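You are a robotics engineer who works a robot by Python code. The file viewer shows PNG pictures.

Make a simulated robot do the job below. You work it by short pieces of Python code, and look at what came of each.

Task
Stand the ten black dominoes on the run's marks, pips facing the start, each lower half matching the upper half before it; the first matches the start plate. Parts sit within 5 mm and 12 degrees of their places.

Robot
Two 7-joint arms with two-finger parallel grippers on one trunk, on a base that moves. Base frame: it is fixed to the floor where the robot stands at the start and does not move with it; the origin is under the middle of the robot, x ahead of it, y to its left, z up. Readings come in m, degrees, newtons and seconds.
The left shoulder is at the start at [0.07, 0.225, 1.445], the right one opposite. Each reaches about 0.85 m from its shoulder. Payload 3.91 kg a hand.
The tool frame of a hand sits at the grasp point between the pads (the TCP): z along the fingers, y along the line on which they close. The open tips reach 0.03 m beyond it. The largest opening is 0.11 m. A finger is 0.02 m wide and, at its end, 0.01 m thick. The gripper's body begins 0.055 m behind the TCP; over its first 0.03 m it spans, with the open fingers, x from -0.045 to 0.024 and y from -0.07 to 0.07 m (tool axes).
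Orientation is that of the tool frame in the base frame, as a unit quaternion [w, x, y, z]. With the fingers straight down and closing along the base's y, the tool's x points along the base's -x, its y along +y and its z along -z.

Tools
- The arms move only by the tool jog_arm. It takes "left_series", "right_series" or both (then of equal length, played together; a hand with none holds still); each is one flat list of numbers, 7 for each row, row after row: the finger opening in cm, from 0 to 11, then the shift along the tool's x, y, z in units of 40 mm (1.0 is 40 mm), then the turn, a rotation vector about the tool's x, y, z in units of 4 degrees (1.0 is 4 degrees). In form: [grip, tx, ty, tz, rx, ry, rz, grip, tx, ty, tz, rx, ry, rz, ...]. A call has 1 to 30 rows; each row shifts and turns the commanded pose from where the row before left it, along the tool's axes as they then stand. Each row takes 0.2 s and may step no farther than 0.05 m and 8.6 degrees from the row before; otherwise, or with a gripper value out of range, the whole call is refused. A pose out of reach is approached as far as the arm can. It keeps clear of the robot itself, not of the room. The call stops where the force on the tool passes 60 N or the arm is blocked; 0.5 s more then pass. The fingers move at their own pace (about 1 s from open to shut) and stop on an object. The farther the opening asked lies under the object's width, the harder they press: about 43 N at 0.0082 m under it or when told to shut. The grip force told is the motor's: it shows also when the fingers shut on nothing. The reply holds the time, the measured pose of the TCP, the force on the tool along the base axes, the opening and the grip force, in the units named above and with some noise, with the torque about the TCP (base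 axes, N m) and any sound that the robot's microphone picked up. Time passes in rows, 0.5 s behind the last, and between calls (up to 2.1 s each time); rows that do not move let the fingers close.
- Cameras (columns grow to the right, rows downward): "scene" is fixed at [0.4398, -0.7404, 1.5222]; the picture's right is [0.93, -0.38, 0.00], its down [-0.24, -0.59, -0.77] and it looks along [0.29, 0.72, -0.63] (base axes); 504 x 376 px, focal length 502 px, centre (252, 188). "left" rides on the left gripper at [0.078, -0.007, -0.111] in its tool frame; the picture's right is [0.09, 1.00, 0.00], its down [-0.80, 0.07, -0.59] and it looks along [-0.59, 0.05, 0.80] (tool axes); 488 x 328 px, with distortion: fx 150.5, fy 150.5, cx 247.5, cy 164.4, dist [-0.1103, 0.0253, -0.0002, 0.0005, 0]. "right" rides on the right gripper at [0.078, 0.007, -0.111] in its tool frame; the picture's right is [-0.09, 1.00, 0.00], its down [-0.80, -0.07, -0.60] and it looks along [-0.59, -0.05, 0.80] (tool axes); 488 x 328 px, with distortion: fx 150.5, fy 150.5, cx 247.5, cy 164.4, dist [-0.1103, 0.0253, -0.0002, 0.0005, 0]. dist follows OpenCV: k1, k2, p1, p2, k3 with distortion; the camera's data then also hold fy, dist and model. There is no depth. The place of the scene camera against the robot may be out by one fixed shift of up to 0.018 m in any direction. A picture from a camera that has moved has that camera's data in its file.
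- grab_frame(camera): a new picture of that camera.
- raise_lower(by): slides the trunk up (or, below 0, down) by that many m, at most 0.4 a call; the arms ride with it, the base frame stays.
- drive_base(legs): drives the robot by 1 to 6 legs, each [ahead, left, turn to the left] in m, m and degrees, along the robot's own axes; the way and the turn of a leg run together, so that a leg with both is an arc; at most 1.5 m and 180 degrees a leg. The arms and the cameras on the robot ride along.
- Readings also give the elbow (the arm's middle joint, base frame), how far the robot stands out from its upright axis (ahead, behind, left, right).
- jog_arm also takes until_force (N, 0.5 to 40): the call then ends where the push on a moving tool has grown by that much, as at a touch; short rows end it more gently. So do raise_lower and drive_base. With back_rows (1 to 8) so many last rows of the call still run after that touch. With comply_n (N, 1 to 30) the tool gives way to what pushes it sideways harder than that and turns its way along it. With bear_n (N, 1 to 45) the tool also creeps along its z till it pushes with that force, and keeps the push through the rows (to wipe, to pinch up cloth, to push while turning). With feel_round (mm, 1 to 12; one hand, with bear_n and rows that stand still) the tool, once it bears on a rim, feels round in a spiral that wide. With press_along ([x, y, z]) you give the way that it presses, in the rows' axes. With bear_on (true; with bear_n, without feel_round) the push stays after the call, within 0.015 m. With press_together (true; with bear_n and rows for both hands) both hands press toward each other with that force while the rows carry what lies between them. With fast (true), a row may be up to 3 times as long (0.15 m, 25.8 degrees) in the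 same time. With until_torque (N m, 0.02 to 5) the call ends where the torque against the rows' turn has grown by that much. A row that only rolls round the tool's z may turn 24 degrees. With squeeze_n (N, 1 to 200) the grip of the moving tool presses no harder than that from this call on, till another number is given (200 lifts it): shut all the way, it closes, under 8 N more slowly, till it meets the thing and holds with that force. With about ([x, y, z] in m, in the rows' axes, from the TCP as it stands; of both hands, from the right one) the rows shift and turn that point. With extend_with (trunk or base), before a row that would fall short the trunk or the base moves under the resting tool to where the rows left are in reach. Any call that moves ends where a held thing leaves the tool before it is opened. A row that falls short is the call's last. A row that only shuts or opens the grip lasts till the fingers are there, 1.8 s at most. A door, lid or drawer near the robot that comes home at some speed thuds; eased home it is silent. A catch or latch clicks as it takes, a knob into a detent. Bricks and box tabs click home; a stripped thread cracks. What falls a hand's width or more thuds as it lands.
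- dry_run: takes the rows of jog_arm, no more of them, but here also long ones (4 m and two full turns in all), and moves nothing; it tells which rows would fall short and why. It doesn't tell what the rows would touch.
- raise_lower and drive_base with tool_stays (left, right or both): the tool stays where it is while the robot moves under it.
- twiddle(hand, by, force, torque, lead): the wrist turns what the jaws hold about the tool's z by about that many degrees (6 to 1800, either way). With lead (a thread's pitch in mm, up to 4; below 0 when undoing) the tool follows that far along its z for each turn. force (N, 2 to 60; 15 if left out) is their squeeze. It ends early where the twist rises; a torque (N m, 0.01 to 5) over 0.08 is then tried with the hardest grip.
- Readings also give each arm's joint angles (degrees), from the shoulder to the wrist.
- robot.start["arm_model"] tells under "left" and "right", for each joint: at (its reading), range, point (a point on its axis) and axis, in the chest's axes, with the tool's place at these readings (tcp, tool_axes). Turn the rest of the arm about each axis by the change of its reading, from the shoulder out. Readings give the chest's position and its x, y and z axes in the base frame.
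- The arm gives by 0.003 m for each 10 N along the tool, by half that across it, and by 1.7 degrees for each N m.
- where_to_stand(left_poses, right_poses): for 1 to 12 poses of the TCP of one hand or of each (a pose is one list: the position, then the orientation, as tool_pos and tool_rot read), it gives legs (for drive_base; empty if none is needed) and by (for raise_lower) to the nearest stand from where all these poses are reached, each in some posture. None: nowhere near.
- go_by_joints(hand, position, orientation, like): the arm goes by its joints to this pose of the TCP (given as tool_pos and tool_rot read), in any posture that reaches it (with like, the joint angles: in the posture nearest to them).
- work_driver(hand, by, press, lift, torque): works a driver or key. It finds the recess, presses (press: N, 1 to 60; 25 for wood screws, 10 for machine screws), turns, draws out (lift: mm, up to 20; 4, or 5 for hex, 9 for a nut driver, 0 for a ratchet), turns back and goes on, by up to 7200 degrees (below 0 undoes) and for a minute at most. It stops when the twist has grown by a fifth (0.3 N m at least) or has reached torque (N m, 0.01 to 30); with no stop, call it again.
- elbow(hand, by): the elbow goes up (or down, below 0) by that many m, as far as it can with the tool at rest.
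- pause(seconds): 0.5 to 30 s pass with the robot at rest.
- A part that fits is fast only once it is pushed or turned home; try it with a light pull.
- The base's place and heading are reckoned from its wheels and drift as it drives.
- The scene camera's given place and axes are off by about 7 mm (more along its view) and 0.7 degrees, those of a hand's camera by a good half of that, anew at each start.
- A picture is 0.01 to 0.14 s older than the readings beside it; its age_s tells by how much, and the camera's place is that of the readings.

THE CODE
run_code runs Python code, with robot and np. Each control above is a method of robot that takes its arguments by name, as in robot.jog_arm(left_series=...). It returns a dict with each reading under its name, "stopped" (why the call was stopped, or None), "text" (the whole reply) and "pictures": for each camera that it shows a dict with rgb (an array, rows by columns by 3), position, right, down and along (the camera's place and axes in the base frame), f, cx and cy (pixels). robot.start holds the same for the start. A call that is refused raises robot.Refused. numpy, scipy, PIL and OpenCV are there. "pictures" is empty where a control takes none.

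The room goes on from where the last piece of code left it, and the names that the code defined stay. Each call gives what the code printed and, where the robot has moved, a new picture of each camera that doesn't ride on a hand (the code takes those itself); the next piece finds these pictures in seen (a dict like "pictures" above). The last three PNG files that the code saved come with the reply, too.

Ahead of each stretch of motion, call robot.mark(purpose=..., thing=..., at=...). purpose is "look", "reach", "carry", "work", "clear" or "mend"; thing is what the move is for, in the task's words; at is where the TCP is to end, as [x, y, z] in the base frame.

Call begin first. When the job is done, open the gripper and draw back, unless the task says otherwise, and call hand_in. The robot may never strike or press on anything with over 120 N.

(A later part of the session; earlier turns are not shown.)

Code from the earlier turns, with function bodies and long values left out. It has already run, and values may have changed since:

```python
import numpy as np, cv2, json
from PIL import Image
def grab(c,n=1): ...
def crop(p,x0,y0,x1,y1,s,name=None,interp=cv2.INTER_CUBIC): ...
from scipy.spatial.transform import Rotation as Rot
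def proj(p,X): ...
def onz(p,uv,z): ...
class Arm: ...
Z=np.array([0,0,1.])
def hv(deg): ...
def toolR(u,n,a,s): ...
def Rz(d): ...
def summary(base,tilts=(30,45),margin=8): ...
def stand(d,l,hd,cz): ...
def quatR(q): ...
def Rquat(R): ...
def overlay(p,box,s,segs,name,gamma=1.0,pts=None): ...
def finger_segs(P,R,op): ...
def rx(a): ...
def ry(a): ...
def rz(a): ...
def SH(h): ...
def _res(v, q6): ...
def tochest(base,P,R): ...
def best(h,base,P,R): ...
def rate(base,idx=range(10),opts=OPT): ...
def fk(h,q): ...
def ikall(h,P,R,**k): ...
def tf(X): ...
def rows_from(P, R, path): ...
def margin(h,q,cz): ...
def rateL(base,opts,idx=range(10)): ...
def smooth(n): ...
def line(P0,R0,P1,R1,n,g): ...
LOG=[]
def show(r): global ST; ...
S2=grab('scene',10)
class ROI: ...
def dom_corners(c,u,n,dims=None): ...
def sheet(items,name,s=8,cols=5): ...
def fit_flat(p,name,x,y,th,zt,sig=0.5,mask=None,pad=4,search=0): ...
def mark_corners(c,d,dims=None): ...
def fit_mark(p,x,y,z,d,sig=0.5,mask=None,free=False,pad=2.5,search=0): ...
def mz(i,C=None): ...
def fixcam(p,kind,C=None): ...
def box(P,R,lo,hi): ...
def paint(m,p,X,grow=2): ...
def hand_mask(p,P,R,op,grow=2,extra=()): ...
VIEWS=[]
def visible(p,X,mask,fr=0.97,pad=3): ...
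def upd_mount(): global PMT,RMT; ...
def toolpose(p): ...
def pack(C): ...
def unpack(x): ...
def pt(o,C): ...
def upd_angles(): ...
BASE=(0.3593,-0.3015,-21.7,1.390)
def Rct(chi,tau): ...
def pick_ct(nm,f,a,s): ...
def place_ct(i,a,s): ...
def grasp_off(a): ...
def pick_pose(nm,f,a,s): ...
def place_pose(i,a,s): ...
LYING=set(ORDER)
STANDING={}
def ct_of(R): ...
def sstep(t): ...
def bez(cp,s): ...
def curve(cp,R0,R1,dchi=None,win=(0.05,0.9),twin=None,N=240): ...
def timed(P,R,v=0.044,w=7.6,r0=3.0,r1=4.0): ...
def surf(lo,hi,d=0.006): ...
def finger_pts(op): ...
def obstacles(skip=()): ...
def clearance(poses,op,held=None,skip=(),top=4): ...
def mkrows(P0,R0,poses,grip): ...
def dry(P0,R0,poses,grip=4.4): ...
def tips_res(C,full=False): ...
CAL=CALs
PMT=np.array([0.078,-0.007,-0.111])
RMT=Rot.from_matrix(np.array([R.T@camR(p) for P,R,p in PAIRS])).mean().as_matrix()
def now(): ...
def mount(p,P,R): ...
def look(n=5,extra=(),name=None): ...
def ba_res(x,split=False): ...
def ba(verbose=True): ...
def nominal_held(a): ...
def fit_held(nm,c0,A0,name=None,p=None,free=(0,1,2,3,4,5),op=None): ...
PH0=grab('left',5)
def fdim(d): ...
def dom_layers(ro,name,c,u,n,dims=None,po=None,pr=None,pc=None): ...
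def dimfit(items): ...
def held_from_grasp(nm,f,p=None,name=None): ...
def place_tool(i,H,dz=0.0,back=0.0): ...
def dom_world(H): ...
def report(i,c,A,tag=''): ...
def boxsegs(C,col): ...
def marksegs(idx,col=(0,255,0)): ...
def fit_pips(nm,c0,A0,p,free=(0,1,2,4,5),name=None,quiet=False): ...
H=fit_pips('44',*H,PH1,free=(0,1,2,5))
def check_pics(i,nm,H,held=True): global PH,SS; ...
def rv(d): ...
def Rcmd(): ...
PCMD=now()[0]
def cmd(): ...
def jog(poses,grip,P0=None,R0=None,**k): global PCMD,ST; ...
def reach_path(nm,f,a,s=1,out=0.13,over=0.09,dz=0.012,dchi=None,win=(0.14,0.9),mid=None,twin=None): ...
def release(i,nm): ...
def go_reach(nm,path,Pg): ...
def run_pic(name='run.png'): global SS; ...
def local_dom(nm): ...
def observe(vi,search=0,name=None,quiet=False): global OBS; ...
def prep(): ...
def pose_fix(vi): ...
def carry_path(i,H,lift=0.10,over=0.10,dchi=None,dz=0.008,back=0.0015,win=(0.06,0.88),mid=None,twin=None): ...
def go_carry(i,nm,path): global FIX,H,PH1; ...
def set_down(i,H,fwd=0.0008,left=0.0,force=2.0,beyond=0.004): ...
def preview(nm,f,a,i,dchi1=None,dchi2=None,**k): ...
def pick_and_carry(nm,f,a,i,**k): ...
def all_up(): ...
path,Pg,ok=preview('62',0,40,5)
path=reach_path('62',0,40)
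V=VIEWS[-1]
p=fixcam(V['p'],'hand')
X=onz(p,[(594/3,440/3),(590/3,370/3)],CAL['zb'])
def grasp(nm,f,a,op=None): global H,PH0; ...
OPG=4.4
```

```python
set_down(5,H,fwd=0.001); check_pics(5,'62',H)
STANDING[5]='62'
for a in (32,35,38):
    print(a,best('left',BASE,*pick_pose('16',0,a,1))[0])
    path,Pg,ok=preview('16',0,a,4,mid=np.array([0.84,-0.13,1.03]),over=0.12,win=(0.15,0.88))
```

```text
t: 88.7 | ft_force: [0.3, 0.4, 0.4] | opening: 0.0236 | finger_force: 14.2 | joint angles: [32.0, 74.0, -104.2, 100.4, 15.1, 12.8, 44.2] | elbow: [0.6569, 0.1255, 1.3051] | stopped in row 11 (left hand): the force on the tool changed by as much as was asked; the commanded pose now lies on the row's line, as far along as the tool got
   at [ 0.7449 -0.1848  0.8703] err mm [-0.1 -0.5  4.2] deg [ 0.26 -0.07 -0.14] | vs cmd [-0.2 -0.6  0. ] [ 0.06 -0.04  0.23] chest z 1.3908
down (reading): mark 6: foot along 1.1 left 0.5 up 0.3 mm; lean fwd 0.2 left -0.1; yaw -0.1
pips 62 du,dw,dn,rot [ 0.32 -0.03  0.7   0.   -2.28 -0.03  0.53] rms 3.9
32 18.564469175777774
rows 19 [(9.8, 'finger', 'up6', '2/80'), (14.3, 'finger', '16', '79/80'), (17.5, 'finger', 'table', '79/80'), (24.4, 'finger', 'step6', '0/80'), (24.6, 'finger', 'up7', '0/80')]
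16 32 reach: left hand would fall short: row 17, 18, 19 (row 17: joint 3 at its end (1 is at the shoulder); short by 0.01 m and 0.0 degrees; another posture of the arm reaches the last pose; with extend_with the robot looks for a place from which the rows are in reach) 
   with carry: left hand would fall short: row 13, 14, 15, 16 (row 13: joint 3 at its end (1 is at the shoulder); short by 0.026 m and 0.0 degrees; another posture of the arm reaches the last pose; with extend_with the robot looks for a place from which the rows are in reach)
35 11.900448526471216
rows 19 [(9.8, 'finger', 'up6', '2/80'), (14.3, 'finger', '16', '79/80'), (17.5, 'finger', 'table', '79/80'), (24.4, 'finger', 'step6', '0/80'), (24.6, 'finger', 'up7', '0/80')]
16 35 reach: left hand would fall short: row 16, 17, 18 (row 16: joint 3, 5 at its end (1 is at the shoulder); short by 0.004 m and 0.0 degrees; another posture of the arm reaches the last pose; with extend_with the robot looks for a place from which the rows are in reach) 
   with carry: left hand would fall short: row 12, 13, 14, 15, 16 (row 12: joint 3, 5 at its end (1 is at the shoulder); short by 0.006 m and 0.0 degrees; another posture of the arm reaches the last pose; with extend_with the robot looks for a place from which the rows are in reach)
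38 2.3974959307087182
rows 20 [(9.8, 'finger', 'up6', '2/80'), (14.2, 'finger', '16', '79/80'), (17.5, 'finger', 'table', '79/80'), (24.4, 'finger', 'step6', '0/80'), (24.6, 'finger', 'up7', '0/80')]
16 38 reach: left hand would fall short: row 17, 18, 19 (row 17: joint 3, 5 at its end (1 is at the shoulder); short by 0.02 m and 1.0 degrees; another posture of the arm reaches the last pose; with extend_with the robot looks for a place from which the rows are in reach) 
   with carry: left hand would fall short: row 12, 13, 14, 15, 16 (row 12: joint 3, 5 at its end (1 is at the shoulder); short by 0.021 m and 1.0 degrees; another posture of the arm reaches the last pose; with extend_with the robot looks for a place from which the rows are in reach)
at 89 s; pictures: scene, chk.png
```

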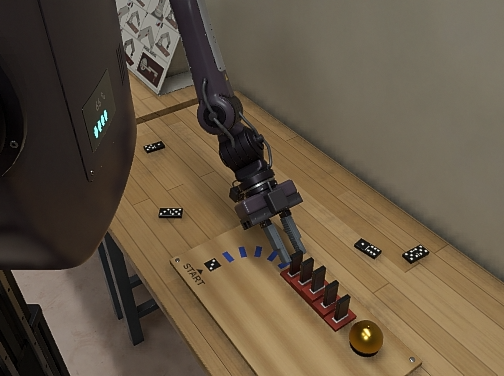

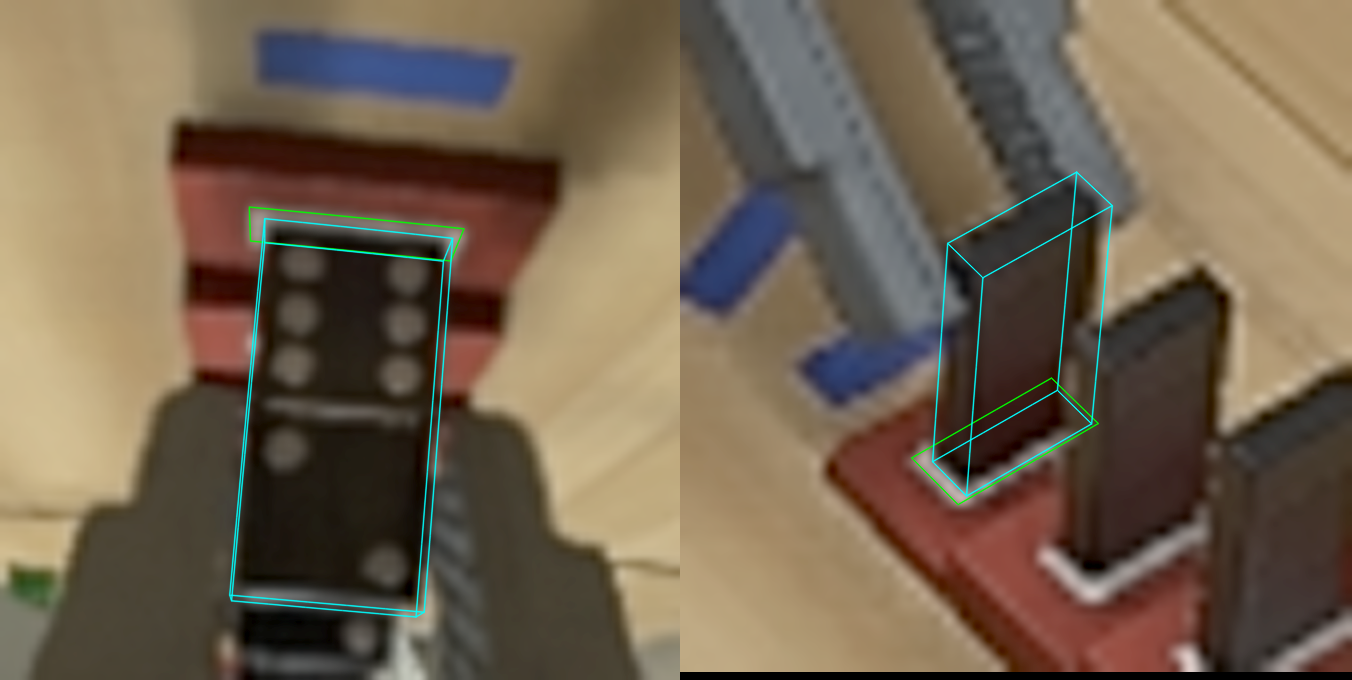

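```python
Pg,Rg=pick_pose('16',0,35,1)
for cz in (1.39,1.36,1.33):
    b=BASE[:3]+(cz,); q=ikall('left',*tochest(b,Pg+Z*0.005,Rg),Q7=np.radians(np.arange(-171,172,5.))); m=margin('left',q,cz); E=fk('left',q)[2]
    print('cz',cz)
    for qq,mm,e in zip(q,m,E): print('  ',np.round(np.degrees(qq)).astype(int),round(mm),Rz(BASE[2])@e+[b[0],b[1],cz])
```

```text
cz 1.39
   [ 43  -3 -23  14  42 -85 -71] -6 [ 0.6972 -0.2187  1.184 ]
   [ 40   0 -26  21  37 -90 -66] 1 [ 0.6902 -0.2027  1.1707]
   [ 38   2 -27  26  32 -92 -61] 6 [ 0.6866 -0.1918  1.1639]
   [ 36   3 -27  29  26 -93 -56] 9 [ 0.6844 -0.1834  1.1596]
   [ 36   4 -26  31  21 -94 -51] 11 [ 0.6831 -0.1767  1.1568]
   [ 35   5 -26  33  15 -95 -46] 13 [ 0.6825 -0.1715  1.1551]
   [ 35   6 -25  34   9 -95 -41] 14 [ 0.6825 -0.1675  1.1543]
   [ 35   6 -24  34   3 -95 -36] 14 [ 0.6832 -0.1645  1.1542]
   [ 35   7 -23  34  -2 -95 -31] 14 [ 0.6847 -0.1626  1.1549]
   [ 35   7 -23  34  -8 -95 -26] 14 [ 0.6868 -0.1615  1.1564]
   [ 36   7 -22  33 -14 -95 -21] 13 [ 0.6899 -0.1612  1.1588]
   [ 37   7 -22  31 -20 -94 -16] 11 [ 0.6938 -0.1618  1.1622]
   [ 38   7 -21  29 -25 -93 -11] 9 [ 0.6988 -0.1634  1.1667]
   [ 40   7 -22  26 -31 -92  -6] 6 [ 0.705  -0.1661  1.1729]
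   [ 42   7 -23  22 -36 -90  -1] 2 [ 0.7127 -0.1707  1.1814]
   [ 46   6 -25  16 -41 -87   4] -4 [ 0.7231 -0.1795  1.1949]
   [ 66  -8 146  29  25  64 169] 1 [ 0.7397 -0.2456  1.2556]
cz 1.36
   [  69  -10  134   31   49   59 -171] 1 [ 0.7434 -0.2524  1.2394]
   [  67   -8  132   26   54   59 -166] 6 [ 0.7446 -0.2426  1.2316]
   [  65   -5  132   20   59   61 -161] 0 [ 0.7462 -0.228   1.2217]
   [ 42  -2 -28  21  58 -93 -86] 1 [ 0.6934 -0.2129  1.1478]
   [ 39   1 -31  27  54 -96 -81] 7 [ 0.6889 -0.1977  1.1378]
   [ 37   3 -32  31  49 -99 -76] 11 [ 0.6858 -0.1859  1.1314]
   [  36    4  -32   35   43 -100  -71] 15 [ 0.6831 -0.1763  1.1268]
   [  35    6  -32   38   38 -101  -66] 14 [ 0.6808 -0.1685  1.1232]
   [  34    7  -31   40   32 -101  -61] 14 [ 0.6788 -0.1621  1.1204]
   [  33    7  -30   42   26 -102  -56] 13 [ 0.677  -0.1569  1.1182]
   [  32    8  -28   43   21 -102  -51] 13 [ 0.6755 -0.1529  1.1166]
   [  31    8  -27   44   15 -102  -46] 13 [ 0.6745 -0.1498  1.1155]
   [  31    9  -25   45    9 -102  -41] 13 [ 0.6739 -0.1476  1.1148]
   [  31    9  -24   45    3 -102  -36] 13 [ 0.6739 -0.1463  1.1146]
   [  31    9  -22   45   -3 -102  -31] 13 [ 0.6745 -0.1456  1.115 ]
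   [  31    9  -20   45  -10 -102  -26] 13 [ 0.6757 -0.1457  1.1158]
   [  32    9  -19   44  -16 -102  -21] 13 [ 0.6777 -0.1463  1.1173]
   [  32    9  -18   43  -21 -102  -16] 13 [ 0.6804 -0.1474  1.1194]
   [  33    8  -17   42  -27 -102  -11] 13 [ 0.6839 -0.149   1.1222]
   [  34    8  -16   40  -33 -101   -6] 14 [ 0.6883 -0.151   1.1259]
   [  36    8  -15   37  -39 -101   -1] 14 [ 0.6936 -0.1534  1.1306]
   [  38    8  -15   34  -44 -100    4] 14 [ 0.7    -0.1562  1.1365]
   [ 40   8 -16  31 -49 -98   9] 11 [ 0.7077 -0.1596  1.1441]
   [ 43   8 -17  26 -54 -96  14] 6 [ 0.7169 -0.1642  1.1541]
   [ 46   8 -21  20 -59 -92  19] 0 [ 0.7283 -0.1717  1.1686]
   [ 74 -12 145  42  27  60 169] 2 [ 0.7432 -0.2707  1.2628]
cz 1.33
   [  74  -15  130   41   53   54 -171] 1 [ 0.7399 -0.2788  1.2379]
   [  73  -14  126   38   58   53 -166] 6 [ 0.7404 -0.2737  1.2306]
   [  71  -13  123   34   63   51 -161] 10 [ 0.7415 -0.2669  1.2232]
   [  69  -11  120   29   68   50 -156] 9 [ 0.7434 -0.2579  1.2158]
   [  68   -9  119   23   72   50 -151] 3 [ 0.7466 -0.2454  1.2082]
   [  66   -5  120   15   76   53 -146] -5 [ 0.7515 -0.2247  1.1987]
   [  44   -1  -35   20   74  -99 -101] 0 [ 0.7003 -0.217   1.1261]
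   [  41    2  -39   27   70 -104  -96] 7 [ 0.6974 -0.1985  1.1155]
   [  40    4  -41   32   66 -107  -91] 8 [ 0.6952 -0.1846  1.1088]
   [  38    6  -41   36   61 -108  -86] 7 [ 0.6927 -0.1733  1.1037]
   [  37    8  -40   40   55 -109  -81] 6 [ 0.69   -0.1641  1.0995]
   [  35    9  -39   43   50 -109  -76] 6 [ 0.6871 -0.1565  1.0958]
   [  34    9  -37   45   44 -109  -71] 6 [ 0.6842 -0.1502  1.0926]
   [  33   10  -35   48   39 -109  -66] 6 [ 0.6812 -0.145   1.0897]
   [  32   11  -33   49   33 -109  -61] 6 [ 0.6783 -0.141   1.0872]
   [  31   11  -31   51   27 -108  -56] 7 [ 0.6757 -0.1379  1.0851]
   [  30   11  -29   52   20 -108  -51] 7 [ 0.6733 -0.1357  1.0833]
   [  30   11  -27   53   14 -108  -46] 7 [ 0.6714 -0.1344  1.0818]
   [  29   11  -25   54    8 -108  -41] 7 [ 0.6698 -0.1339  1.0808]
   [  29   10  -23   54    2 -108  -36] 7 [ 0.6688 -0.1342  1.0801]
   [  29   10  -20   54   -5 -108  -31] 7 [ 0.6684 -0.1351  1.0799]
   [  29   10  -18   53  -11 -108  -26] 7 [ 0.6687 -0.1366  1.0802]
   [  29    9  -16   53  -17 -108  -21] 7 [ 0.6696 -0.1386  1.081 ]
   [  30    9  -14   52  -24 -108  -16] 7 [ 0.6713 -0.141   1.0823]
   [  31    8  -12   50  -30 -108  -11] 7 [ 0.6737 -0.1438  1.0842]
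   [  31    8  -11   48  -36 -109   -6] 6 [ 0.6769 -0.1468  1.0868]
   [  33    8   -9   46  -42 -109   -1] 6 [ 0.6809 -0.1499  1.0901]
   [  34    7   -8   44  -47 -109    4] 6 [ 0.6857 -0.1532  1.0942]
   [  35    7   -6   41  -53 -109    9] 6 [ 0.6915 -0.1564  1.0993]
   [  37    7   -6   38  -58 -108   14] 7 [ 0.6982 -0.1595  1.1055]
   [  40    7   -6   34  -63 -108   19] 7 [ 0.7062 -0.1626  1.1132]
   [  42    7   -7   29  -68 -106   24] 9 [ 0.7156 -0.1656  1.1231]
   [  46    7  -10   23  -72 -102   29] 3 [ 0.727  -0.1695  1.1365]
   [ 51   8 -19  15 -76 -94  34] -5 [ 0.7421 -0.1778  1.1581]
   [ 81 -15 147  52  24  58 164] 0 [ 0.7436 -0.2875  1.2679]
   [ 80 -15 144  50  30  58 169] 3 [ 0.7422 -0.2876  1.263 ]
at 89 s; pictures: none, as the robot has not moved
```

```python
P0,R0_=cmd(); P1,R1=pick_pose('16',0,35,1); P1=P1+Z*0.012
for mid in ([0.84,-0.13,1.03],[0.80,-0.25,1.08],[0.9,-0.3,1.02],[0.92,-0.1,1.0]):
  for tw in ((0.12,0.5),(0.15,0.88),(0.5,0.97)):
    P,R=curve([P0,P0-R0_[:,2]*0.13,np.array(mid),P1+Z*0.10-R1[:,2]*0.02,P1],R0_,R1,twin=tw); pth=timed(P,R,r0=4,r1=4)
    print(mid,tw,len(pth),dry(P0,R0_,pth)[:120])
qn=np.radians(ST['left_joint angles'])
def nearest(P,R,q0):
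    q=ikall('left',*tochest(BASE,P,R)); return q[np.argmin(((q-q0)**2).sum(1))]
def world_fk(q):
    p,R,E,W5,W6=fk('left',q); Rb=Rz(BASE[2]); c=np.array([BASE[0],BASE[1],BASE[3]]); return p@Rb.T+c,Rb@R,E@Rb.T+c,W5@Rb.T+c
PA=P0-R0_[:,2]*0.06+Z*0.05; RA=Rct(104,-40); qA=nearest(PA,RA,qn)
PB=P1+Z*0.10; RB=Rct(113,25); qB=nearest(PB,RB,np.radians([35,7,-24,50,0,-95,-33])); print(np.degrees(qA),np.degrees(qB),PA,PB)
qs=np.linspace(qA,qB,11); p,R,E,W5=world_fk(qs); print(np.c_[p,E]); print(clearance(list(zip(p,R)),0.046))
```

```text
[0.84, -0.13, 1.03] (0.12, 0.5) 21 left hand would fall short: row 19, 20 (row 19: joint 3, 5 at its end (1 is at the shoulder); short by 0.025 m and 0.0 d
[0.84, -0.13, 1.03] (0.15, 0.88) 19 left hand would fall short: row 17, 18, 19 (row 17: joint 3, 5 at its end (1 is at the shoulder); short by 0.025 m and 0
[0.84, -0.13, 1.03] (0.5, 0.97) 20 left hand would fall short: row 18, 19 (row 18: joint 5 at its end (1 is at the shoulder); short by 0.017 m and 3.0 degr
[0.8, -0.25, 1.08] (0.12, 0.5) 22 left hand would fall short: row 19, 20, 21 (row 19: joint 3, 5 at its end (1 is at the shoulder); short by 0.009 m and 0
[0.8, -0.25, 1.08] (0.15, 0.88) 19 left hand would fall short: row 16, 17, 18, 19 (row 16: joint 3, 5 at its end (1 is at the shoulder); short by 0.006 m a
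[0.8, -0.25, 1.08] (0.5, 0.97) 20 left hand would fall short: row 18, 19 (row 18: joint 5 at its end (1 is at the shoulder); short by 0.018 m and 3.0 degr
[0.9, -0.3, 1.02] (0.12, 0.5) 21 left hand would fall short: row 18, 19, 20 (row 18: joint 3, 5 at its end (1 is at the shoulder); short by 0.019 m and 0
[0.9, -0.3, 1.02] (0.15, 0.88) 19 left hand would fall short: row 16, 17, 18 (row 16: joint 3, 5 at its end (1 is at the shoulder); short by 0.011 m and 1
[0.9, -0.3, 1.02] (0.5, 0.97) 21 left hand would fall short: row 19, 20 (row 19: joint 3 at its end (1 is at the shoulder); short by 0.018 m and 4.0 degr
[0.92, -0.1, 1.0] (0.12, 0.5) 21 left hand would fall short: row 18, 19, 20 (row 18: joint 3, 5 at its end (1 is at the shoulder); short by 0.006 m and 0
[0.92, -0.1, 1.0] (0.15, 0.88) 19 left hand would fall short: row 16, 17, 18 (row 16: joint 3, 5 at its end (1 is at the shoulder); short by 0.005 m and 1
[0.92, -0.1, 1.0] (0.5, 0.97) 21 left hand would fall short: row 19, 20 (row 19: joint 3 at its end (1 is at the shoulder); short by 0.016 m and 3.0 degr
[  40.9951   95.9288 -101.6593  121.0441   -3.466     6.205    43.5   ] [  21.5347   11.5884  -13.1781   72.8642   -0.6351 -111.6674  -39.    ] [ 0.7346 -0.1398  0.959 ] [ 0.9222 -0.2189  0.9433]
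[[ 0.7346 -0.1398  0.959   0.6042  0.1646  1.3964]
 [ 0.8102 -0.1666  0.9522  0.6321  0.1518  1.3641]
 [ 0.8821 -0.1978  0.9606  0.6549  0.134   1.3307]
 [ 0.9454 -0.2256  0.98    0.6721  0.1119  1.2971]
 [ 0.9963 -0.2433  1.0033  0.6836  0.0861  1.2642]
 [ 1.0322 -0.2479  1.0221  0.6894  0.0571  1.2328]
 [ 1.0505 -0.2411  1.0295  0.6895  0.0256  1.2037]
 [ 1.0491 -0.228   1.0219  0.6842 -0.0078  1.1776]
 [ 1.0265 -0.2159  1.0005  0.6741 -0.0424  1.1551]
 [ 0.9832 -0.2114  0.9713  0.6594 -0.0777  1.1369]
 [ 0.9222 -0.2189  0.9433  0.641  -0.1133  1.1233]]
[(-45.8, 'finger', 'wall', '7/11'), (-18.6, 'body', 'wall', '8/11'), (58.6, 'finger', 'up6', '1/11'), (65.2, 'finger', 'up7', '1/11')]
at 89 s; pictures: scene
```

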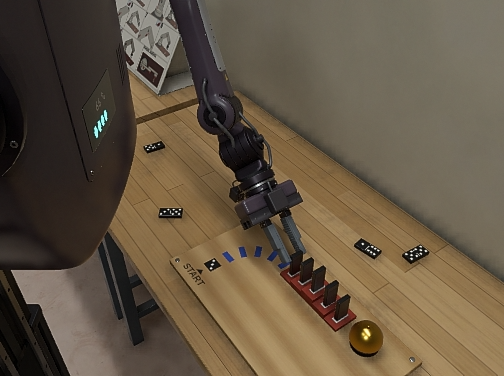

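```python
for PM,tau in (((0.87,-0.19,0.95),0),((0.89,-0.2,0.93),10),((0.90,-0.21,0.90),15)):
    q=ikall('left',*tochest(BASE,np.array(PM),Rct(111,tau)),Q7=np.radians(np.arange(-170,172,10.))); m=margin('left',q,1.39); p,R,E,W5=world_fk(q)
    print(PM,tau)
    for qq,mm,e,w in zip(q,m,E,W5):
        if abs(qq[2])<2.6 and -100<np.degrees(qq[6])<160: print('  ',np.round(np.degrees(qq)).astype(int),round(mm),np.round(e,3),np.round(w[2],3))
```

```text
(0.87, -0.19, 0.95) 0
   [   2   10   -6   98   49 -104  -90] 11 [ 0.551 -0.082  1.096] 1.122
   [   0    7    0  100   34 -102  -80] 13 [ 0.536 -0.094  1.093] 1.124
   [  -1    4    5  101   18 -101  -70] 14 [ 0.526 -0.106  1.091] 1.125
   [  -1    0   10  102    3 -101  -60] 14 [ 0.52  -0.119  1.09 ] 1.126
   [   0   -2   15  101  -12 -101  -50] 14 [ 0.519 -0.133  1.091] 1.125
   [   2   -5   20  101  -28 -102  -40] 13 [ 0.522 -0.148  1.092] 1.124
   [   5   -8   25   99  -43 -103  -30] 12 [ 0.53  -0.164  1.094] 1.123
   [   8  -11   31   97  -58 -106  -20] 9 [ 0.541 -0.182  1.099] 1.12
   [  13  -14   39   93  -75 -110  -10] 5 [ 0.558 -0.205  1.108] 1.114
   [ 40  53 -54  91 -82 -28  70] 2 [0.711 0.046 1.249] 1.206
   [  74   57 -103   95  -65  -11   80] 19 [0.752 0.04  1.336] 1.214
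   [  97   49 -136   98  -49   -1   90] 11 [0.777 0.005 1.402] 1.215
(0.89, -0.2, 0.93) 10
   [  13   17  -21   83   59 -108  -90] 7 [ 0.61  -0.075  1.113] 1.095
   [  10   15  -15   86   45 -105  -80] 10 [ 0.594 -0.08   1.107] 1.1
   [   8   12  -10   88   31 -104  -70] 11 [ 0.582 -0.085  1.102] 1.104
   [   7   10   -5   90   16 -103  -60] 12 [ 0.572 -0.091  1.099] 1.106
   [   6    8    0   90    2 -103  -50] 12 [ 0.567 -0.1    1.097] 1.109
   [   7    6    4   90  -13 -103  -40] 12 [ 0.564 -0.11   1.096] 1.11
   [   8    3    9   89  -27 -104  -30] 11 [ 0.566 -0.121  1.096] 1.11
   [  10    1   14   87  -41 -105  -20] 10 [ 0.571 -0.134  1.098] 1.11
   [  12   -1   18   84  -56 -107  -10] 8 [ 0.579 -0.148  1.101] 1.108
   [  16   -4   24   81  -70 -110    0] 5 [ 0.59  -0.165  1.106] 1.104
   [  73   43 -102   80  -74  -10   80] 10 [ 0.778 -0.022  1.317] 1.19
   [  89   37 -131   83  -59    4   90] 16 [ 0.796 -0.054  1.375] 1.191
(0.9, -0.21, 0.9) 15
   [  18   13  -24   71   60 -103  -90] 12 [ 0.627 -0.104  1.117] 1.067
   [  16   13  -20   74   47 -102  -80] 13 [ 0.616 -0.1    1.112] 1.071
   [  14   12  -16   77   34 -102  -70] 13 [ 0.606 -0.098  1.109] 1.075
   [  12   11  -12   79   21 -101  -60] 14 [ 0.599 -0.098  1.106] 1.079
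   [  11   10   -8   80    8 -101  -50] 14 [ 0.593 -0.101  1.104] 1.082
   [  11    9   -4   80   -6 -101  -40] 14 [ 0.591 -0.105  1.103] 1.085
   [  12    8    0   79  -19 -101  -30] 14 [ 0.592 -0.11   1.103] 1.086
   [  13    7    3   77  -32 -101  -20] 14 [ 0.596 -0.117  1.104] 1.087
   [  15    6    7   75  -45 -102  -10] 13 [ 0.602 -0.124  1.107] 1.087
   [  17    5   10   72  -58 -103    0] 12 [ 0.611 -0.132  1.11 ] 1.086
   [  20    4   13   68  -70 -105   10] 10 [ 0.622 -0.141  1.115] 1.083
   [  23    3   16   63  -82 -108   20] 2 [ 0.634 -0.15   1.122] 1.079
   [  74   33 -111   67  -72   -4   80] 12 [ 0.79  -0.075  1.31 ] 1.156
   [  85   27 -133   71  -60    9   90] 14 [ 0.801 -0.104  1.352] 1.155
at 89 s; pictures: none, as the robot has not moved
```

```python
def swivel(q):
    p,R,E,W5,W6=fk('left',q); S=SH('left'); a=W6-S; a/=np.linalg.norm(a,axis=1,keepdims=True)
    dn=-Z-a*(a@-Z)[:,None]; dn/=np.linalg.norm(dn,axis=1,keepdims=True); lf=np.cross(a,dn); e=E-S
    return np.degrees(np.arctan2((e*lf).sum(1),(e*dn).sum(1)))
def bands(poses,base=None,thr=(3,12)):
    base=base or BASE
    for k,(P_,R_) in enumerate(poses):
        q=ikall('left',*tochest(base,P_,R_),Q7=np.radians(np.arange(-171.9,172,0.4))); m=margin('left',q,base[3]); row=[' ']*61
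        if len(q):
            for s,mm in sorted(zip(swivel(q),m),key=lambda t:t[1]):
                j=int(round((s+120)/5))
                if 0<=j<61: row[j]='#' if mm>thr[1] else ('+' if mm>thr[0] else '.')
        print(f'{k:2d}',''.join(row),np.round(P_,3),np.round(ct_of(R_)))
    print('   '+''.join(f'{v:<6d}' for v in range(-120,181,30)))
print('now',swivel(qn[None]))
path=reach_path('16',0,35,mid=np.array([0.84,-0.13,1.03]),over=0.12,win=(0.15,0.88)); bands([now()]+path)
```

```text
now [130.7356]
rows 19 [(9.8, 'finger', 'up6', '2/80'), (14.3, 'finger', '16', '79/80'), (17.5, 'finger', 'table', '79/80'), (24.4, 'finger', 'step6', '0/80'), (24.6, 'finger', 'up7', '0/80')]
 0       ..                    .+++#####################+        [ 0.745 -0.185  0.87 ] [104. -50.]
 1        ..                    .++#####################+        [ 0.744 -0.18   0.874] [103. -50.]
 2        ..                     .++####################+        [ 0.743 -0.169  0.885] [103. -50.]
 3                                 .++##################.        [ 0.744 -0.152  0.906] [103. -50.]
 4                                  .++##########++++##          [ 0.758 -0.136  0.936] [104. -48.]
 5                                  .++#########++.+#####+++.    [ 0.776 -0.134  0.955] [105. -41.]
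 6                     +..          .+++#########+#########+++.. [ 0.791 -0.136  0.965] [106. -33.]
 7 .                   ++++.          +++##################++++  [ 0.804 -0.141  0.971] [106. -26.]
 8 +.                  .+++++.         .++#########+++#####++.   [ 0.817 -0.146  0.975] [107. -18.]
 9                    .++##++++.         .++########.+++++++.    [ 0.83  -0.152  0.977] [108. -11.]
10                   .++++++++++.          .+++#####++..+++.     [ 0.842 -0.159  0.977] [109.  -4.]
11                     .+++++++++.            .++####++  ..      [ 0.855 -0.167  0.974] [110.   4.]
12                       ..+++++..              .++###++.        [ 0.867 -0.176  0.97 ] [111.  11.]
13                          .....                 .++###+.       [ 0.88  -0.185  0.962] [112.  19.]
14                             .                     .++++.      [ 0.893 -0.195  0.95 ] [113.  26.]
15   ..                       ....                       .++.    [ 0.908 -0.208  0.926] [113.  33.]
16            . ..........++++++++++++........ ..          ..... [ 0.919 -0.217  0.892] [114.  35.]
17             . .........+++######++++....... .  .   .  . ..... [ 0.922 -0.22   0.865] [114.  35.]
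18              . ........+++######+++....... . .       . ...... [ 0.922 -0.219  0.849] [114.  35.]
19              . . ......++++#####+++....... .  .     . . ....  [ 0.922 -0.219  0.843] [114.  35.]
   -120  -90   -60   -30   0     30    60    90    120   150   180
at 89 s; pictures: none, as the robot has not moved
```

```python
for hd in (-21.7,-35):
  for a in (24,28,32,35):
    row=[]
    for cz in (1.2,1.25,1.3,1.35,1.39,1.42):
        b=(BASE[0],BASE[1],hd,cz); q=ikall('left',*tochest(b,*pick_pose('16',0,a,1))); q=q[(q[:,2]<-1.0)&(q[:,5]>-1.2)]; m=margin('left',q,cz); row.append(round(m.max()) if len(m) else None)
    print(hd,a,row)
def lean(R,deg,az): # tip the tool's direction toward azimuth az
    return Rot.from_rotvec(np.radians(deg)*np.cross(-Z,hv(az))).as_matrix()@R
def with_lean(P,R,deg,az,s0,s1,s2):
    s=np.linspace(0,1,len(P)); w=np.where(s<s1,sstep((s-s0)/(s1-s0)),1-sstep((s-s1)/(s2-s1)))
    return P,np.array([lean(r,deg*k,az) for r,k in zip(R,w)])
P0,R0_=cmd(); P1,R1=pick_pose('16',0,33,1); P1=P1+Z*0.012
P,R=curve([P0,P0-R0_[:,2]*0.13,np.array([0.86,-0.13,1.0]),P1+Z*0.09,P1],R0_,R1,twin=(0.12,0.97)); P,R=with_lean(P,R,35,0,0.15,0.5,0.92)
pth=timed(P,R,r0=4,r1=4); bands(pth); print(dry(P0,R0_,pth)); print(clearance(pth,0.046))
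```

```text
-21.7 24 [9, 10, 12, 14, 6, None]
-21.7 28 [6, 8, 9, 9, None, None]
-21.7 32 [3, 4, 5, None, None, None]
-21.7 35 [1, 1, None, None, None, None]
-35 24 [6, 11, 14, 17, 20, 21]
-35 28 [5, 9, 11, 14, 16, 13]
-35 32 [3, 7, 10, 11, 13, None]
-35 35 [2, 4, 8, 9, 3, None]
 0        ..                    .++#####################+        [ 0.744 -0.181  0.874] [103. -50.]
 1        ..                     .++####################+        [ 0.743 -0.169  0.885] [103. -50.]
 2                                 +++##################+        [ 0.746 -0.152  0.904] [104. -50.]
 3                                 .++############++###          [ 0.76  -0.137  0.928] [104. -48.]
 4        ..                     .++###########++++. ##+         [ 0.774 -0.133  0.939] [105. -46.]
 5      .+.                    .++############++++.  ##+.        [ 0.786 -0.133  0.946] [107. -44.]
 6      ..                  .++##############++++++.##.          [ 0.798 -0.135  0.951] [108. -42.]
 7                      ..+++##################++####            [ 0.812 -0.139  0.954] [110. -40.]
 8 +.                    .++########################             [ 0.827 -0.145  0.955] [112. -37.]
 9                      .++########################+             [ 0.842 -0.152  0.954] [113. -30.]
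10                     .++#########################+             [ 0.854 -0.159  0.951] [114. -22.]
11                     ++###########################+.           [ 0.865 -0.166  0.947] [114. -14.]
12                    +++############################+.          [ 0.874 -0.173  0.942] [114.  -7.]
13                   +++++++#########++++++###########+.         [ 0.882 -0.179  0.936] [113.   0.]
14                  .          ##          .++++#######+.        [ 0.89  -0.185  0.93 ] [113.   7.]
15                           .####            .+++#####++.       [ 0.897 -0.191  0.922] [113.  13.]
16                           +####+             ..+++###++       [ 0.903 -0.198  0.913] [113.  19.]
17                            ++++                 .++++#++      [ 0.91  -0.204  0.901] [113.  24.]
18 +++.                   ..++++++++..                   .+++    [ 0.916 -0.211  0.886] [113.  30.]
19          . . ........++++########++++........ .        . ...  [ 0.92  -0.216  0.865] [114.  33.]
20             . ........++++######++++....... . .      . . .... [ 0.922 -0.218  0.849] [114.  33.]
21             . ........++++######++++....... . .     .  ...... [ 0.922 -0.218  0.844] [114.  33.]
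   -120  -90   -60   -30   0     30    60    90    120   150   180   
left hand would fall short: row 20, 21, 22 (row 20: joint 3 at its end (1 is at the shoulder); short by 0.008 m and 1.0 degrees; another posture of the arm reaches the last pose; with extend_with the robot looks for a place from which the rows are in reach)
[(10.0, 'finger', 'up6', '0/22'), (11.8, 'finger', '16', '21/22'), (13.0, 'finger', 'table', '21/22'), (27.8, 'finger', 'step6', '0/22')]
at 89 s; pictures: scene
```

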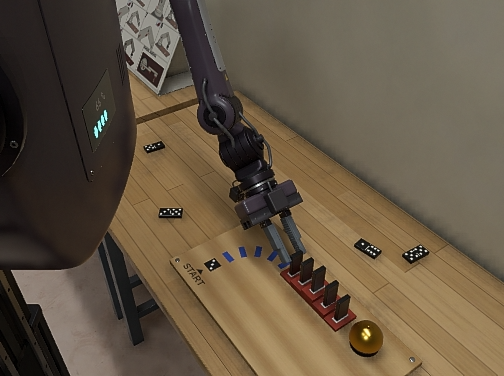

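```python
V=VIEWS[2]; s=fixcam(S2,'scene')
def housing(P,R):
    C=np.array([[a,b,c] for c in(.002,-.028) for a,b in((.016,.016),(.016,-.016),(-.016,-.016),(-.016,.016))]); return P+(PMT+C@RMT.T)@R.T
a_=overlay(s,(275,65,345,125),10,boxsegs(housing(V['P'],V['R']),(0,255,0)),None,0.6)
P0,R0_=now(); s=fixcam(grab('scene',4),'scene'); u,v=np.round(proj(s,housing(P0,R0_)).mean(0)).astype(int)
b_=overlay(s,(u-30,v-30,u+30,v+30),10,boxsegs(housing(P0,R0_),(0,255,0)),None,0.5); Image.fromarray(np.concatenate([a_,b_],1)).save('a.png')
APEX=0.017
for a in (28,30,32):
    print(a,[c for c in clearance([place_tool(4,nominal_held(a))],0.046,top=30) if c[1]=='body'][:3])
    for dzz in (0.05,0.07):
        P0,R0_=cmd(); P1,R1=pick_pose('16',0,a,1); P1=P1+Z*dzz
        P,R=curve([P0,P0-R0_[:,2]*0.13,np.array([0.85,-0.13,1.0]),P1+Z*0.07,P1+Z*0.012],R0_,R1,twin=(0.12,0.97)); pth=timed(P,R,r0=4,r1=4)
        print('   ',dzz,dry(P0,R0_,pth+[(P1,R1)])[:140])
```

```text
28 [(19.9, 'body', 'board', '0/1'), (20.5, 'body', 'table', '0/1'), (82.4, 'body', '35', '0/1')]
    0.05 every row is in reach
    0.07 every row is in reach
30 [(24.5, 'body', 'board', '0/1'), (27.2, 'body', 'table', '0/1'), (83.3, 'body', '35', '0/1')]
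    0.05 every row is in reach
    0.07 every row is in reach
32 [(29.5, 'body', 'board', '0/1'), (33.9, 'body', 'table', '0/1'), (84.9, 'body', '35', '0/1')]
    0.05 every row is in reach
    0.07 every row is in reach
at 89 s; pictures: scene, a.png
```

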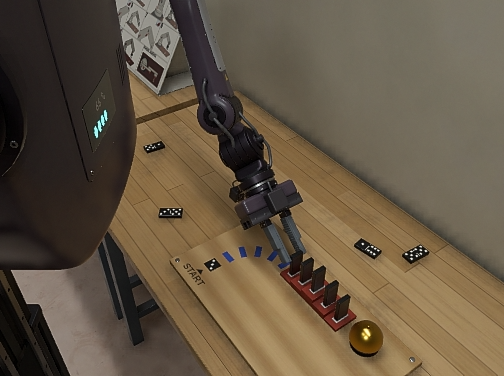

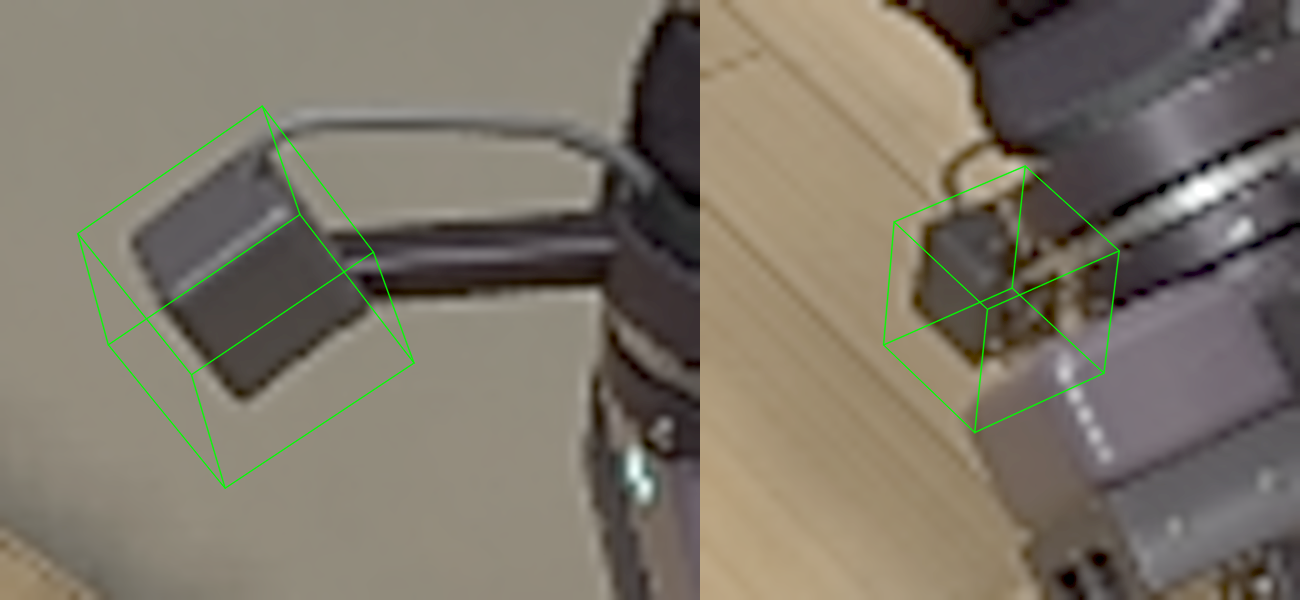

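```python
release(5,'62')
P0,R0_=cmd(); Pg,Rg=pick_pose('16',0,30,1); P1=Pg+Z*0.072
P,R=curve([P0,P0-R0_[:,2]*0.13,np.array([0.85,-0.13,1.0]),P1+Z*0.04,P1],R0_,Rg,win=(0.14,0.9),twin=(0.12,0.97)); path=timed(P,R,r0=4,r1=4)
print(len(path),clearance(list(zip(P[::3],R[::3])),0.046,top=6)); print(clearance([(Pg,Rg)],0.047,top=6))
Pp,Rp=place_tool(4,nominal_held(30),0.008); P2,R2=curve([Pg+Z*0.06,Pg+Z*.11,np.array([0.82,-0.11,0.98]),Pp+Z*.07-hv(CAL['mk'][4][2])*.035,Pp],Rg,Rp,win=(.0,.88)); p2=timed(P2,R2)
sub=lambda p,n:[p[int(round(k))] for k in np.linspace(0,len(p)-1,n+1)[1:]]
d1=dry(P0,R0_,path); d2=dry(P0,R0_,sub(path,14)+[(Pg+Z*0.06,Rg)]+sub(p2,15)); print(d1,d2,sep='\n')
def trunk(by):
    global ST,PCMD
    r=robot.raise_lower(by=by); LOG.append(r); ST=r; PCMD=PCMD+Z*by
    print('trunk',r['stopped'],now()[0],PCMD,r['chest position'],r['left_ft_force'],[l for l in r['text'].split('\n') if 'sound' in l or 'hear' in l]); return r
if d1.startswith('every') and d2.startswith('every'):
    robot.mark(purpose='reach',thing='1-6 domino',at=list(Pg))
    r=jog(path,4.4,P0,R0_)
    if r['stopped'] is None and abs(now()[0][2]-P1[2])<0.005 and np.linalg.norm(now()[0]-P1)<0.007:
        trunk(-0.06); vi=look(name='left.png'); observe(vi,search=5)
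    run_pic()
```

```text
t: 89.8 | ft_force: [-0.7, 0.0, -0.8] | mean force: [0.04, 0.09, -0.11] | opening: 0.0437 | finger_force: 0.1 | joint angles: [32.0, 73.9, -104.1, 100.2, 15.0, 13.0, 44.4] | elbow: [0.6569, 0.1255, 1.3051]
   at [ 0.7464 -0.1851  0.8704] err mm [ 1.5 -0.3  0.1] deg [-0.16  0.13 -0.08] | vs cmd [ 1.3 -0.7  0.1] [-0.09  0.08  0.12] chest z 1.3909
17 [(9.4, 'finger', 'up6', '2/80'), (24.1, 'finger', 'up7', '0/80'), (24.4, 'finger', 'step6', '0/80'), (29.6, 'finger', 'step7', '0/80'), (31.4, 'finger', 'board', '0/80'), (32.8, 'body', 'wall', '79/80')]
[(1.0, 'finger', 'table', '0/1'), (11.3, 'finger', '16', '0/1'), (29.6, 'finger', '55', '0/1'), (32.7, 'body', 'wall', '0/1'), (59.4, 'body', '55', '0/1'), (67.6, 'body', 'table', '0/1')]
every row is in reach
every row is in reach
t: 94.2 | ft_force: [-0.7, 0.7, 0.3] | opening: 0.0437 | finger_force: 0.1 | joint angles: [70.6, 8.2, -121.8, 30.5, -84.0, 9.3, 71.9] | elbow: [0.7736, -0.1934, 1.2857]
   at [ 0.9207 -0.2203  0.9032] err mm [-1.6 -1.1 -0.7] deg [-0.09 -0.04  0.22] | vs cmd [-1.6 -1.1 -0.7] [-0.11 -0.05  0.2 ] chest z 1.3948
trunk None [ 0.9224 -0.2203  0.845 ] [ 0.9218 -0.2196  0.8437] [0.3604, -0.3025, 1.3311] [-0.5, 0.5, -0.6] []
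  view 16 16 [ 0.78 -0.6   0.01  0.57 12.63]
  view 16 m 4 [-1.37 -0.7  -0.09  0.67  8.8 ]
  view 16 m 5 [-1.   -0.95  0.45  0.72  9.92]
at 96 s; pictures: scene, left.png, run.png
```

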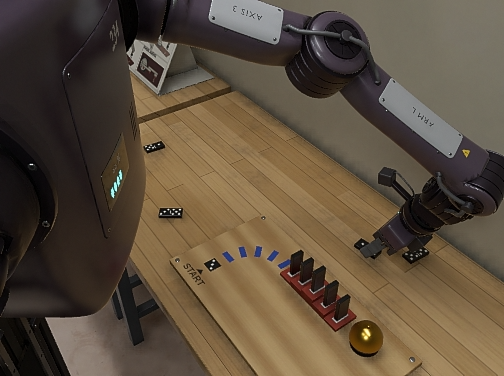

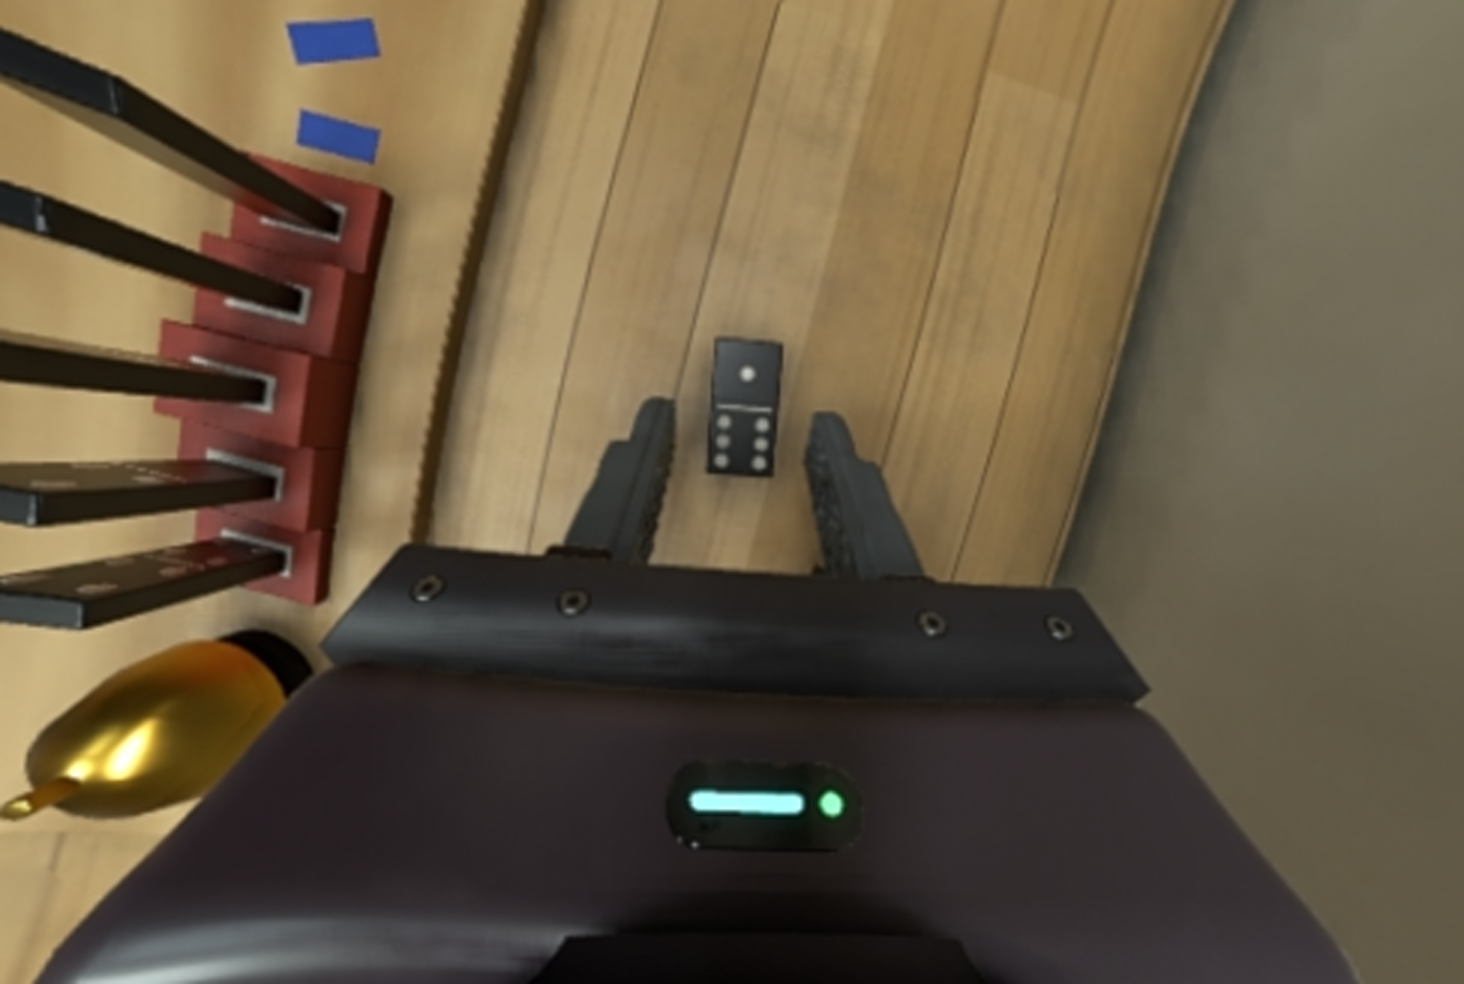

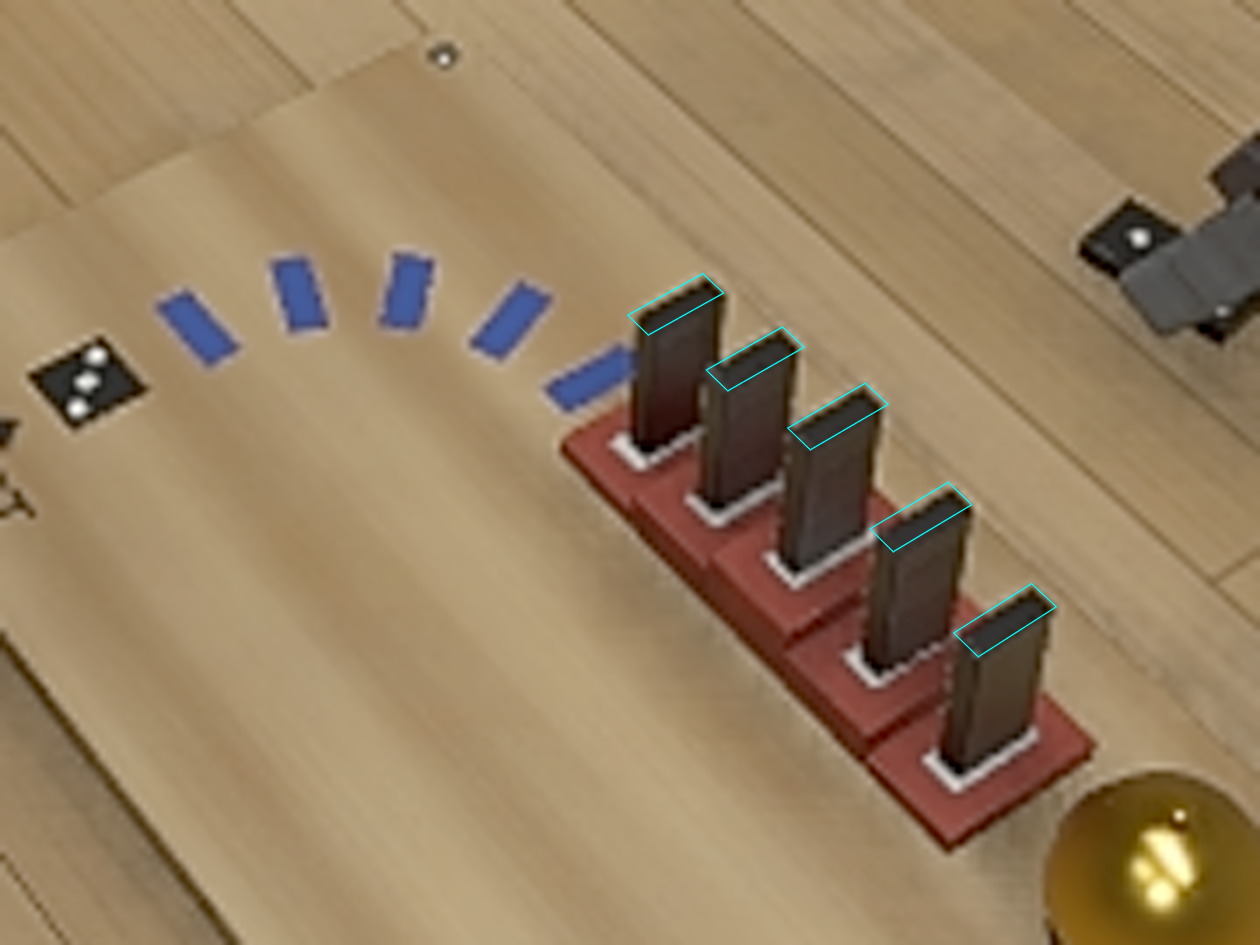

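```python
P0,R0_=now(); Pg,Rg=pick_pose('16',0,30,1)
d=dry(P0,R0_,[((P0+Pg)/2,Rg),(Pg,Rg),(Pg-Z*0.002,Rg)]); print(d)
if d.startswith('every'):
    r=grasp('16',0,30)
    if 0.021<r['left_opening']<0.026:
        robot.mark(purpose='carry',thing='1-6 domino to mark 5',at=list(place_tool(4,H)[0]))
        trunk(0.06)
        path=carry_path(4,H,lift=0.04,over=0.07,mid=np.array([0.82,-0.10,0.98]),win=(0.0,0.86)); print(dry(*cmd(),path,0))
```

```text
every row is in reach
local 16 [ 0.78 -0.6   0.01 12.63]
t: 98.2 | ft_force: [0.0, 0.1, 0.4] | opening: 0.0236 | finger_force: 16.0 | joint angles: [68.6, 4.2, -128.0, 23.8, -82.3, 15.6, 69.9] | elbow: [0.7637, -0.2135, 1.2105]
   at [ 0.9232 -0.2196  0.8316] err mm [ 0.1  0.2 -0.3] deg [ 0.01  0.22 -0.05] | vs cmd [ 0.7 -0.6  1. ] [-0.1   0.1  -0.14] chest z 1.3311
pips 16 du,dw,dn,rot [-0.73  0.09  0.    0.    0.    0.39  0.52] rms 11.0
pips 16 du,dw,dn,rot [-0.68  0.06  0.64  0.    0.    0.4   0.51] rms 11.0
trunk None [ 0.9219 -0.2195  0.8901] [ 0.9227 -0.2192  0.891 ] [0.3597, -0.3015, 1.3916] [-0.5, -0.3, -0.4] []
rows 18 [(10.3, 'held', 'board', '76/77'), (13.7, 'held', 'step6', '76/77'), (22.1, 'held', 'table', '76/77')] [(24.2, 'held', 'up6', '76/77'), (25.2, 'finger', 'up6', '76/77')] [(33.0, 'body', 'wall', '0/77')]
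every row is in reach
at 100 s; pictures: scene, left.png
```

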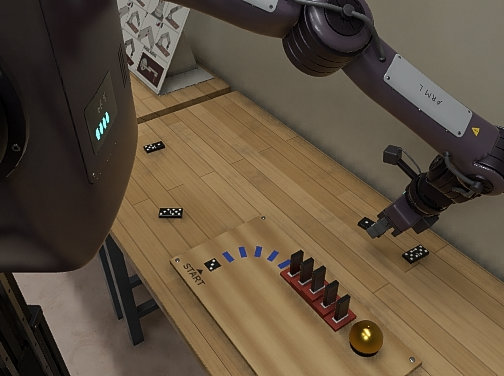

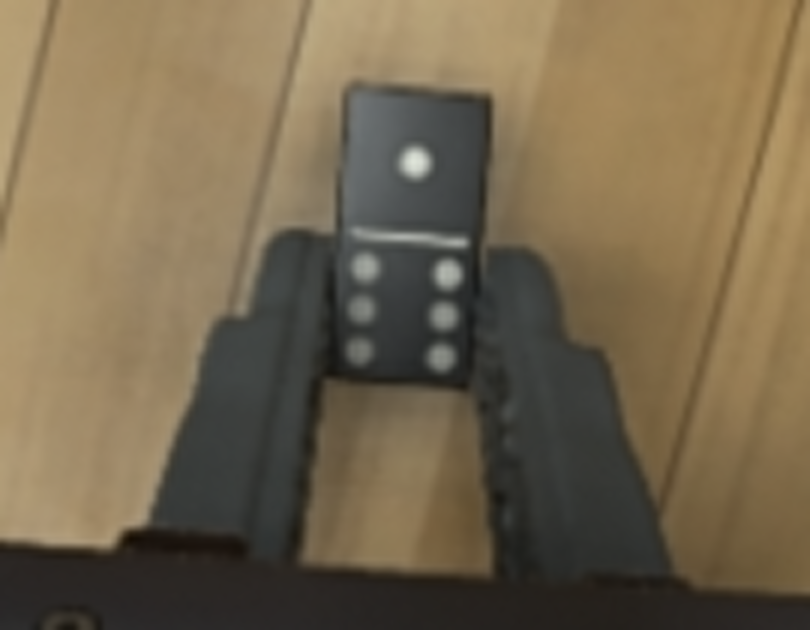

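```python
for k,ps in enumerate(path):
    cl=[c for c in clearance([ps],0.0245,H,top=60) if c[2].startswith('up')][0]; print(k,np.round(ps[0],3),cl[:3])
go_carry(4,'16',path); check_pics(4,'16',H);
```

```text
0 [ 0.922 -0.218  0.897] (105.6, 'body', 'up9')
1 [ 0.917 -0.213  0.907] (109.1, 'body', 'up9')
2 [ 0.909 -0.205  0.917] (110.2, 'body', 'up8')
3 [ 0.897 -0.194  0.925] (111.5, 'finger', 'up7')
4 [ 0.885 -0.184  0.932] (106.2, 'finger', 'up7')
5 [ 0.872 -0.174  0.937] (100.0, 'finger', 'up6')
6 [ 0.86  -0.165  0.941] (93.5, 'finger', 'up6')
7 [ 0.847 -0.157  0.943] (87.4, 'finger', 'up6')
8 [ 0.834 -0.15   0.945] (81.7, 'finger', 'up6')
9 [ 0.821 -0.143  0.945] (75.2, 'held', 'up6')
10 [ 0.807 -0.138  0.943] (67.3, 'held', 'up6')
11 [ 0.793 -0.133  0.94 ] (59.1, 'held', 'up6')
12 [ 0.778 -0.13   0.935] (50.8, 'held', 'up6')
13 [ 0.761 -0.13   0.925] (43.1, 'held', 'up6')
14 [ 0.744 -0.135  0.905] (37.6, 'held', 'up6')
15 [ 0.737 -0.144  0.885] (30.7, 'held', 'up6')
16 [ 0.736 -0.15   0.872] (25.0, 'held', 'up6')
17 [ 0.737 -0.152  0.868] (23.0, 'held', 'up6')
t: 104.1 | ft_force: [-0.4, -0.2, 0.0] | opening: 0.0236 | finger_force: 16.4 | joint angles: [38.5, 70.3, -123.5, 90.7, 38.5, 24.9, 51.5] | elbow: [0.6686, 0.115, 1.292]
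   at [ 0.7353 -0.1529  0.8678] err mm [-1.4 -1.  -0.4] deg [-0.23  0.04  0.13] | vs cmd [-1.4 -1.  -0.4] [-0.21  0.03  0.12] chest z 1.3879
pips 16 du,dw,dn,rot [ 0.19 -0.13  1.52  0.   -0.39 -0.24  0.5 ] rms 4.3
pips 16 du,dw,dn,rot [ 0.16 -0.13  1.51  0.    0.   -0.22  0.51] rms 4.3
  view 17 m 1 [-2.09 -1.29  0.1   0.67  8.87]
  view 17 m 2 [-1.68 -1.15  0.47  0.68 13.15]
  view 17 m 3 [-0.68 -1.03  0.54  0.74 18.13]
  pose fix [ 0.94 -0.83 -0.81 -0.03 -0.07 -0.08]
above mark 5: foot along -0.6 left -1.0 up 7.0 mm; lean fwd -0.2 left 0.1; yaw 0.1
pips 16 du,dw,dn,rot [ 0.04  0.    0.57  0.   -0.2  -0.23  0.51] rms 4.2
at 104 s; pictures: scene, chk.png
```

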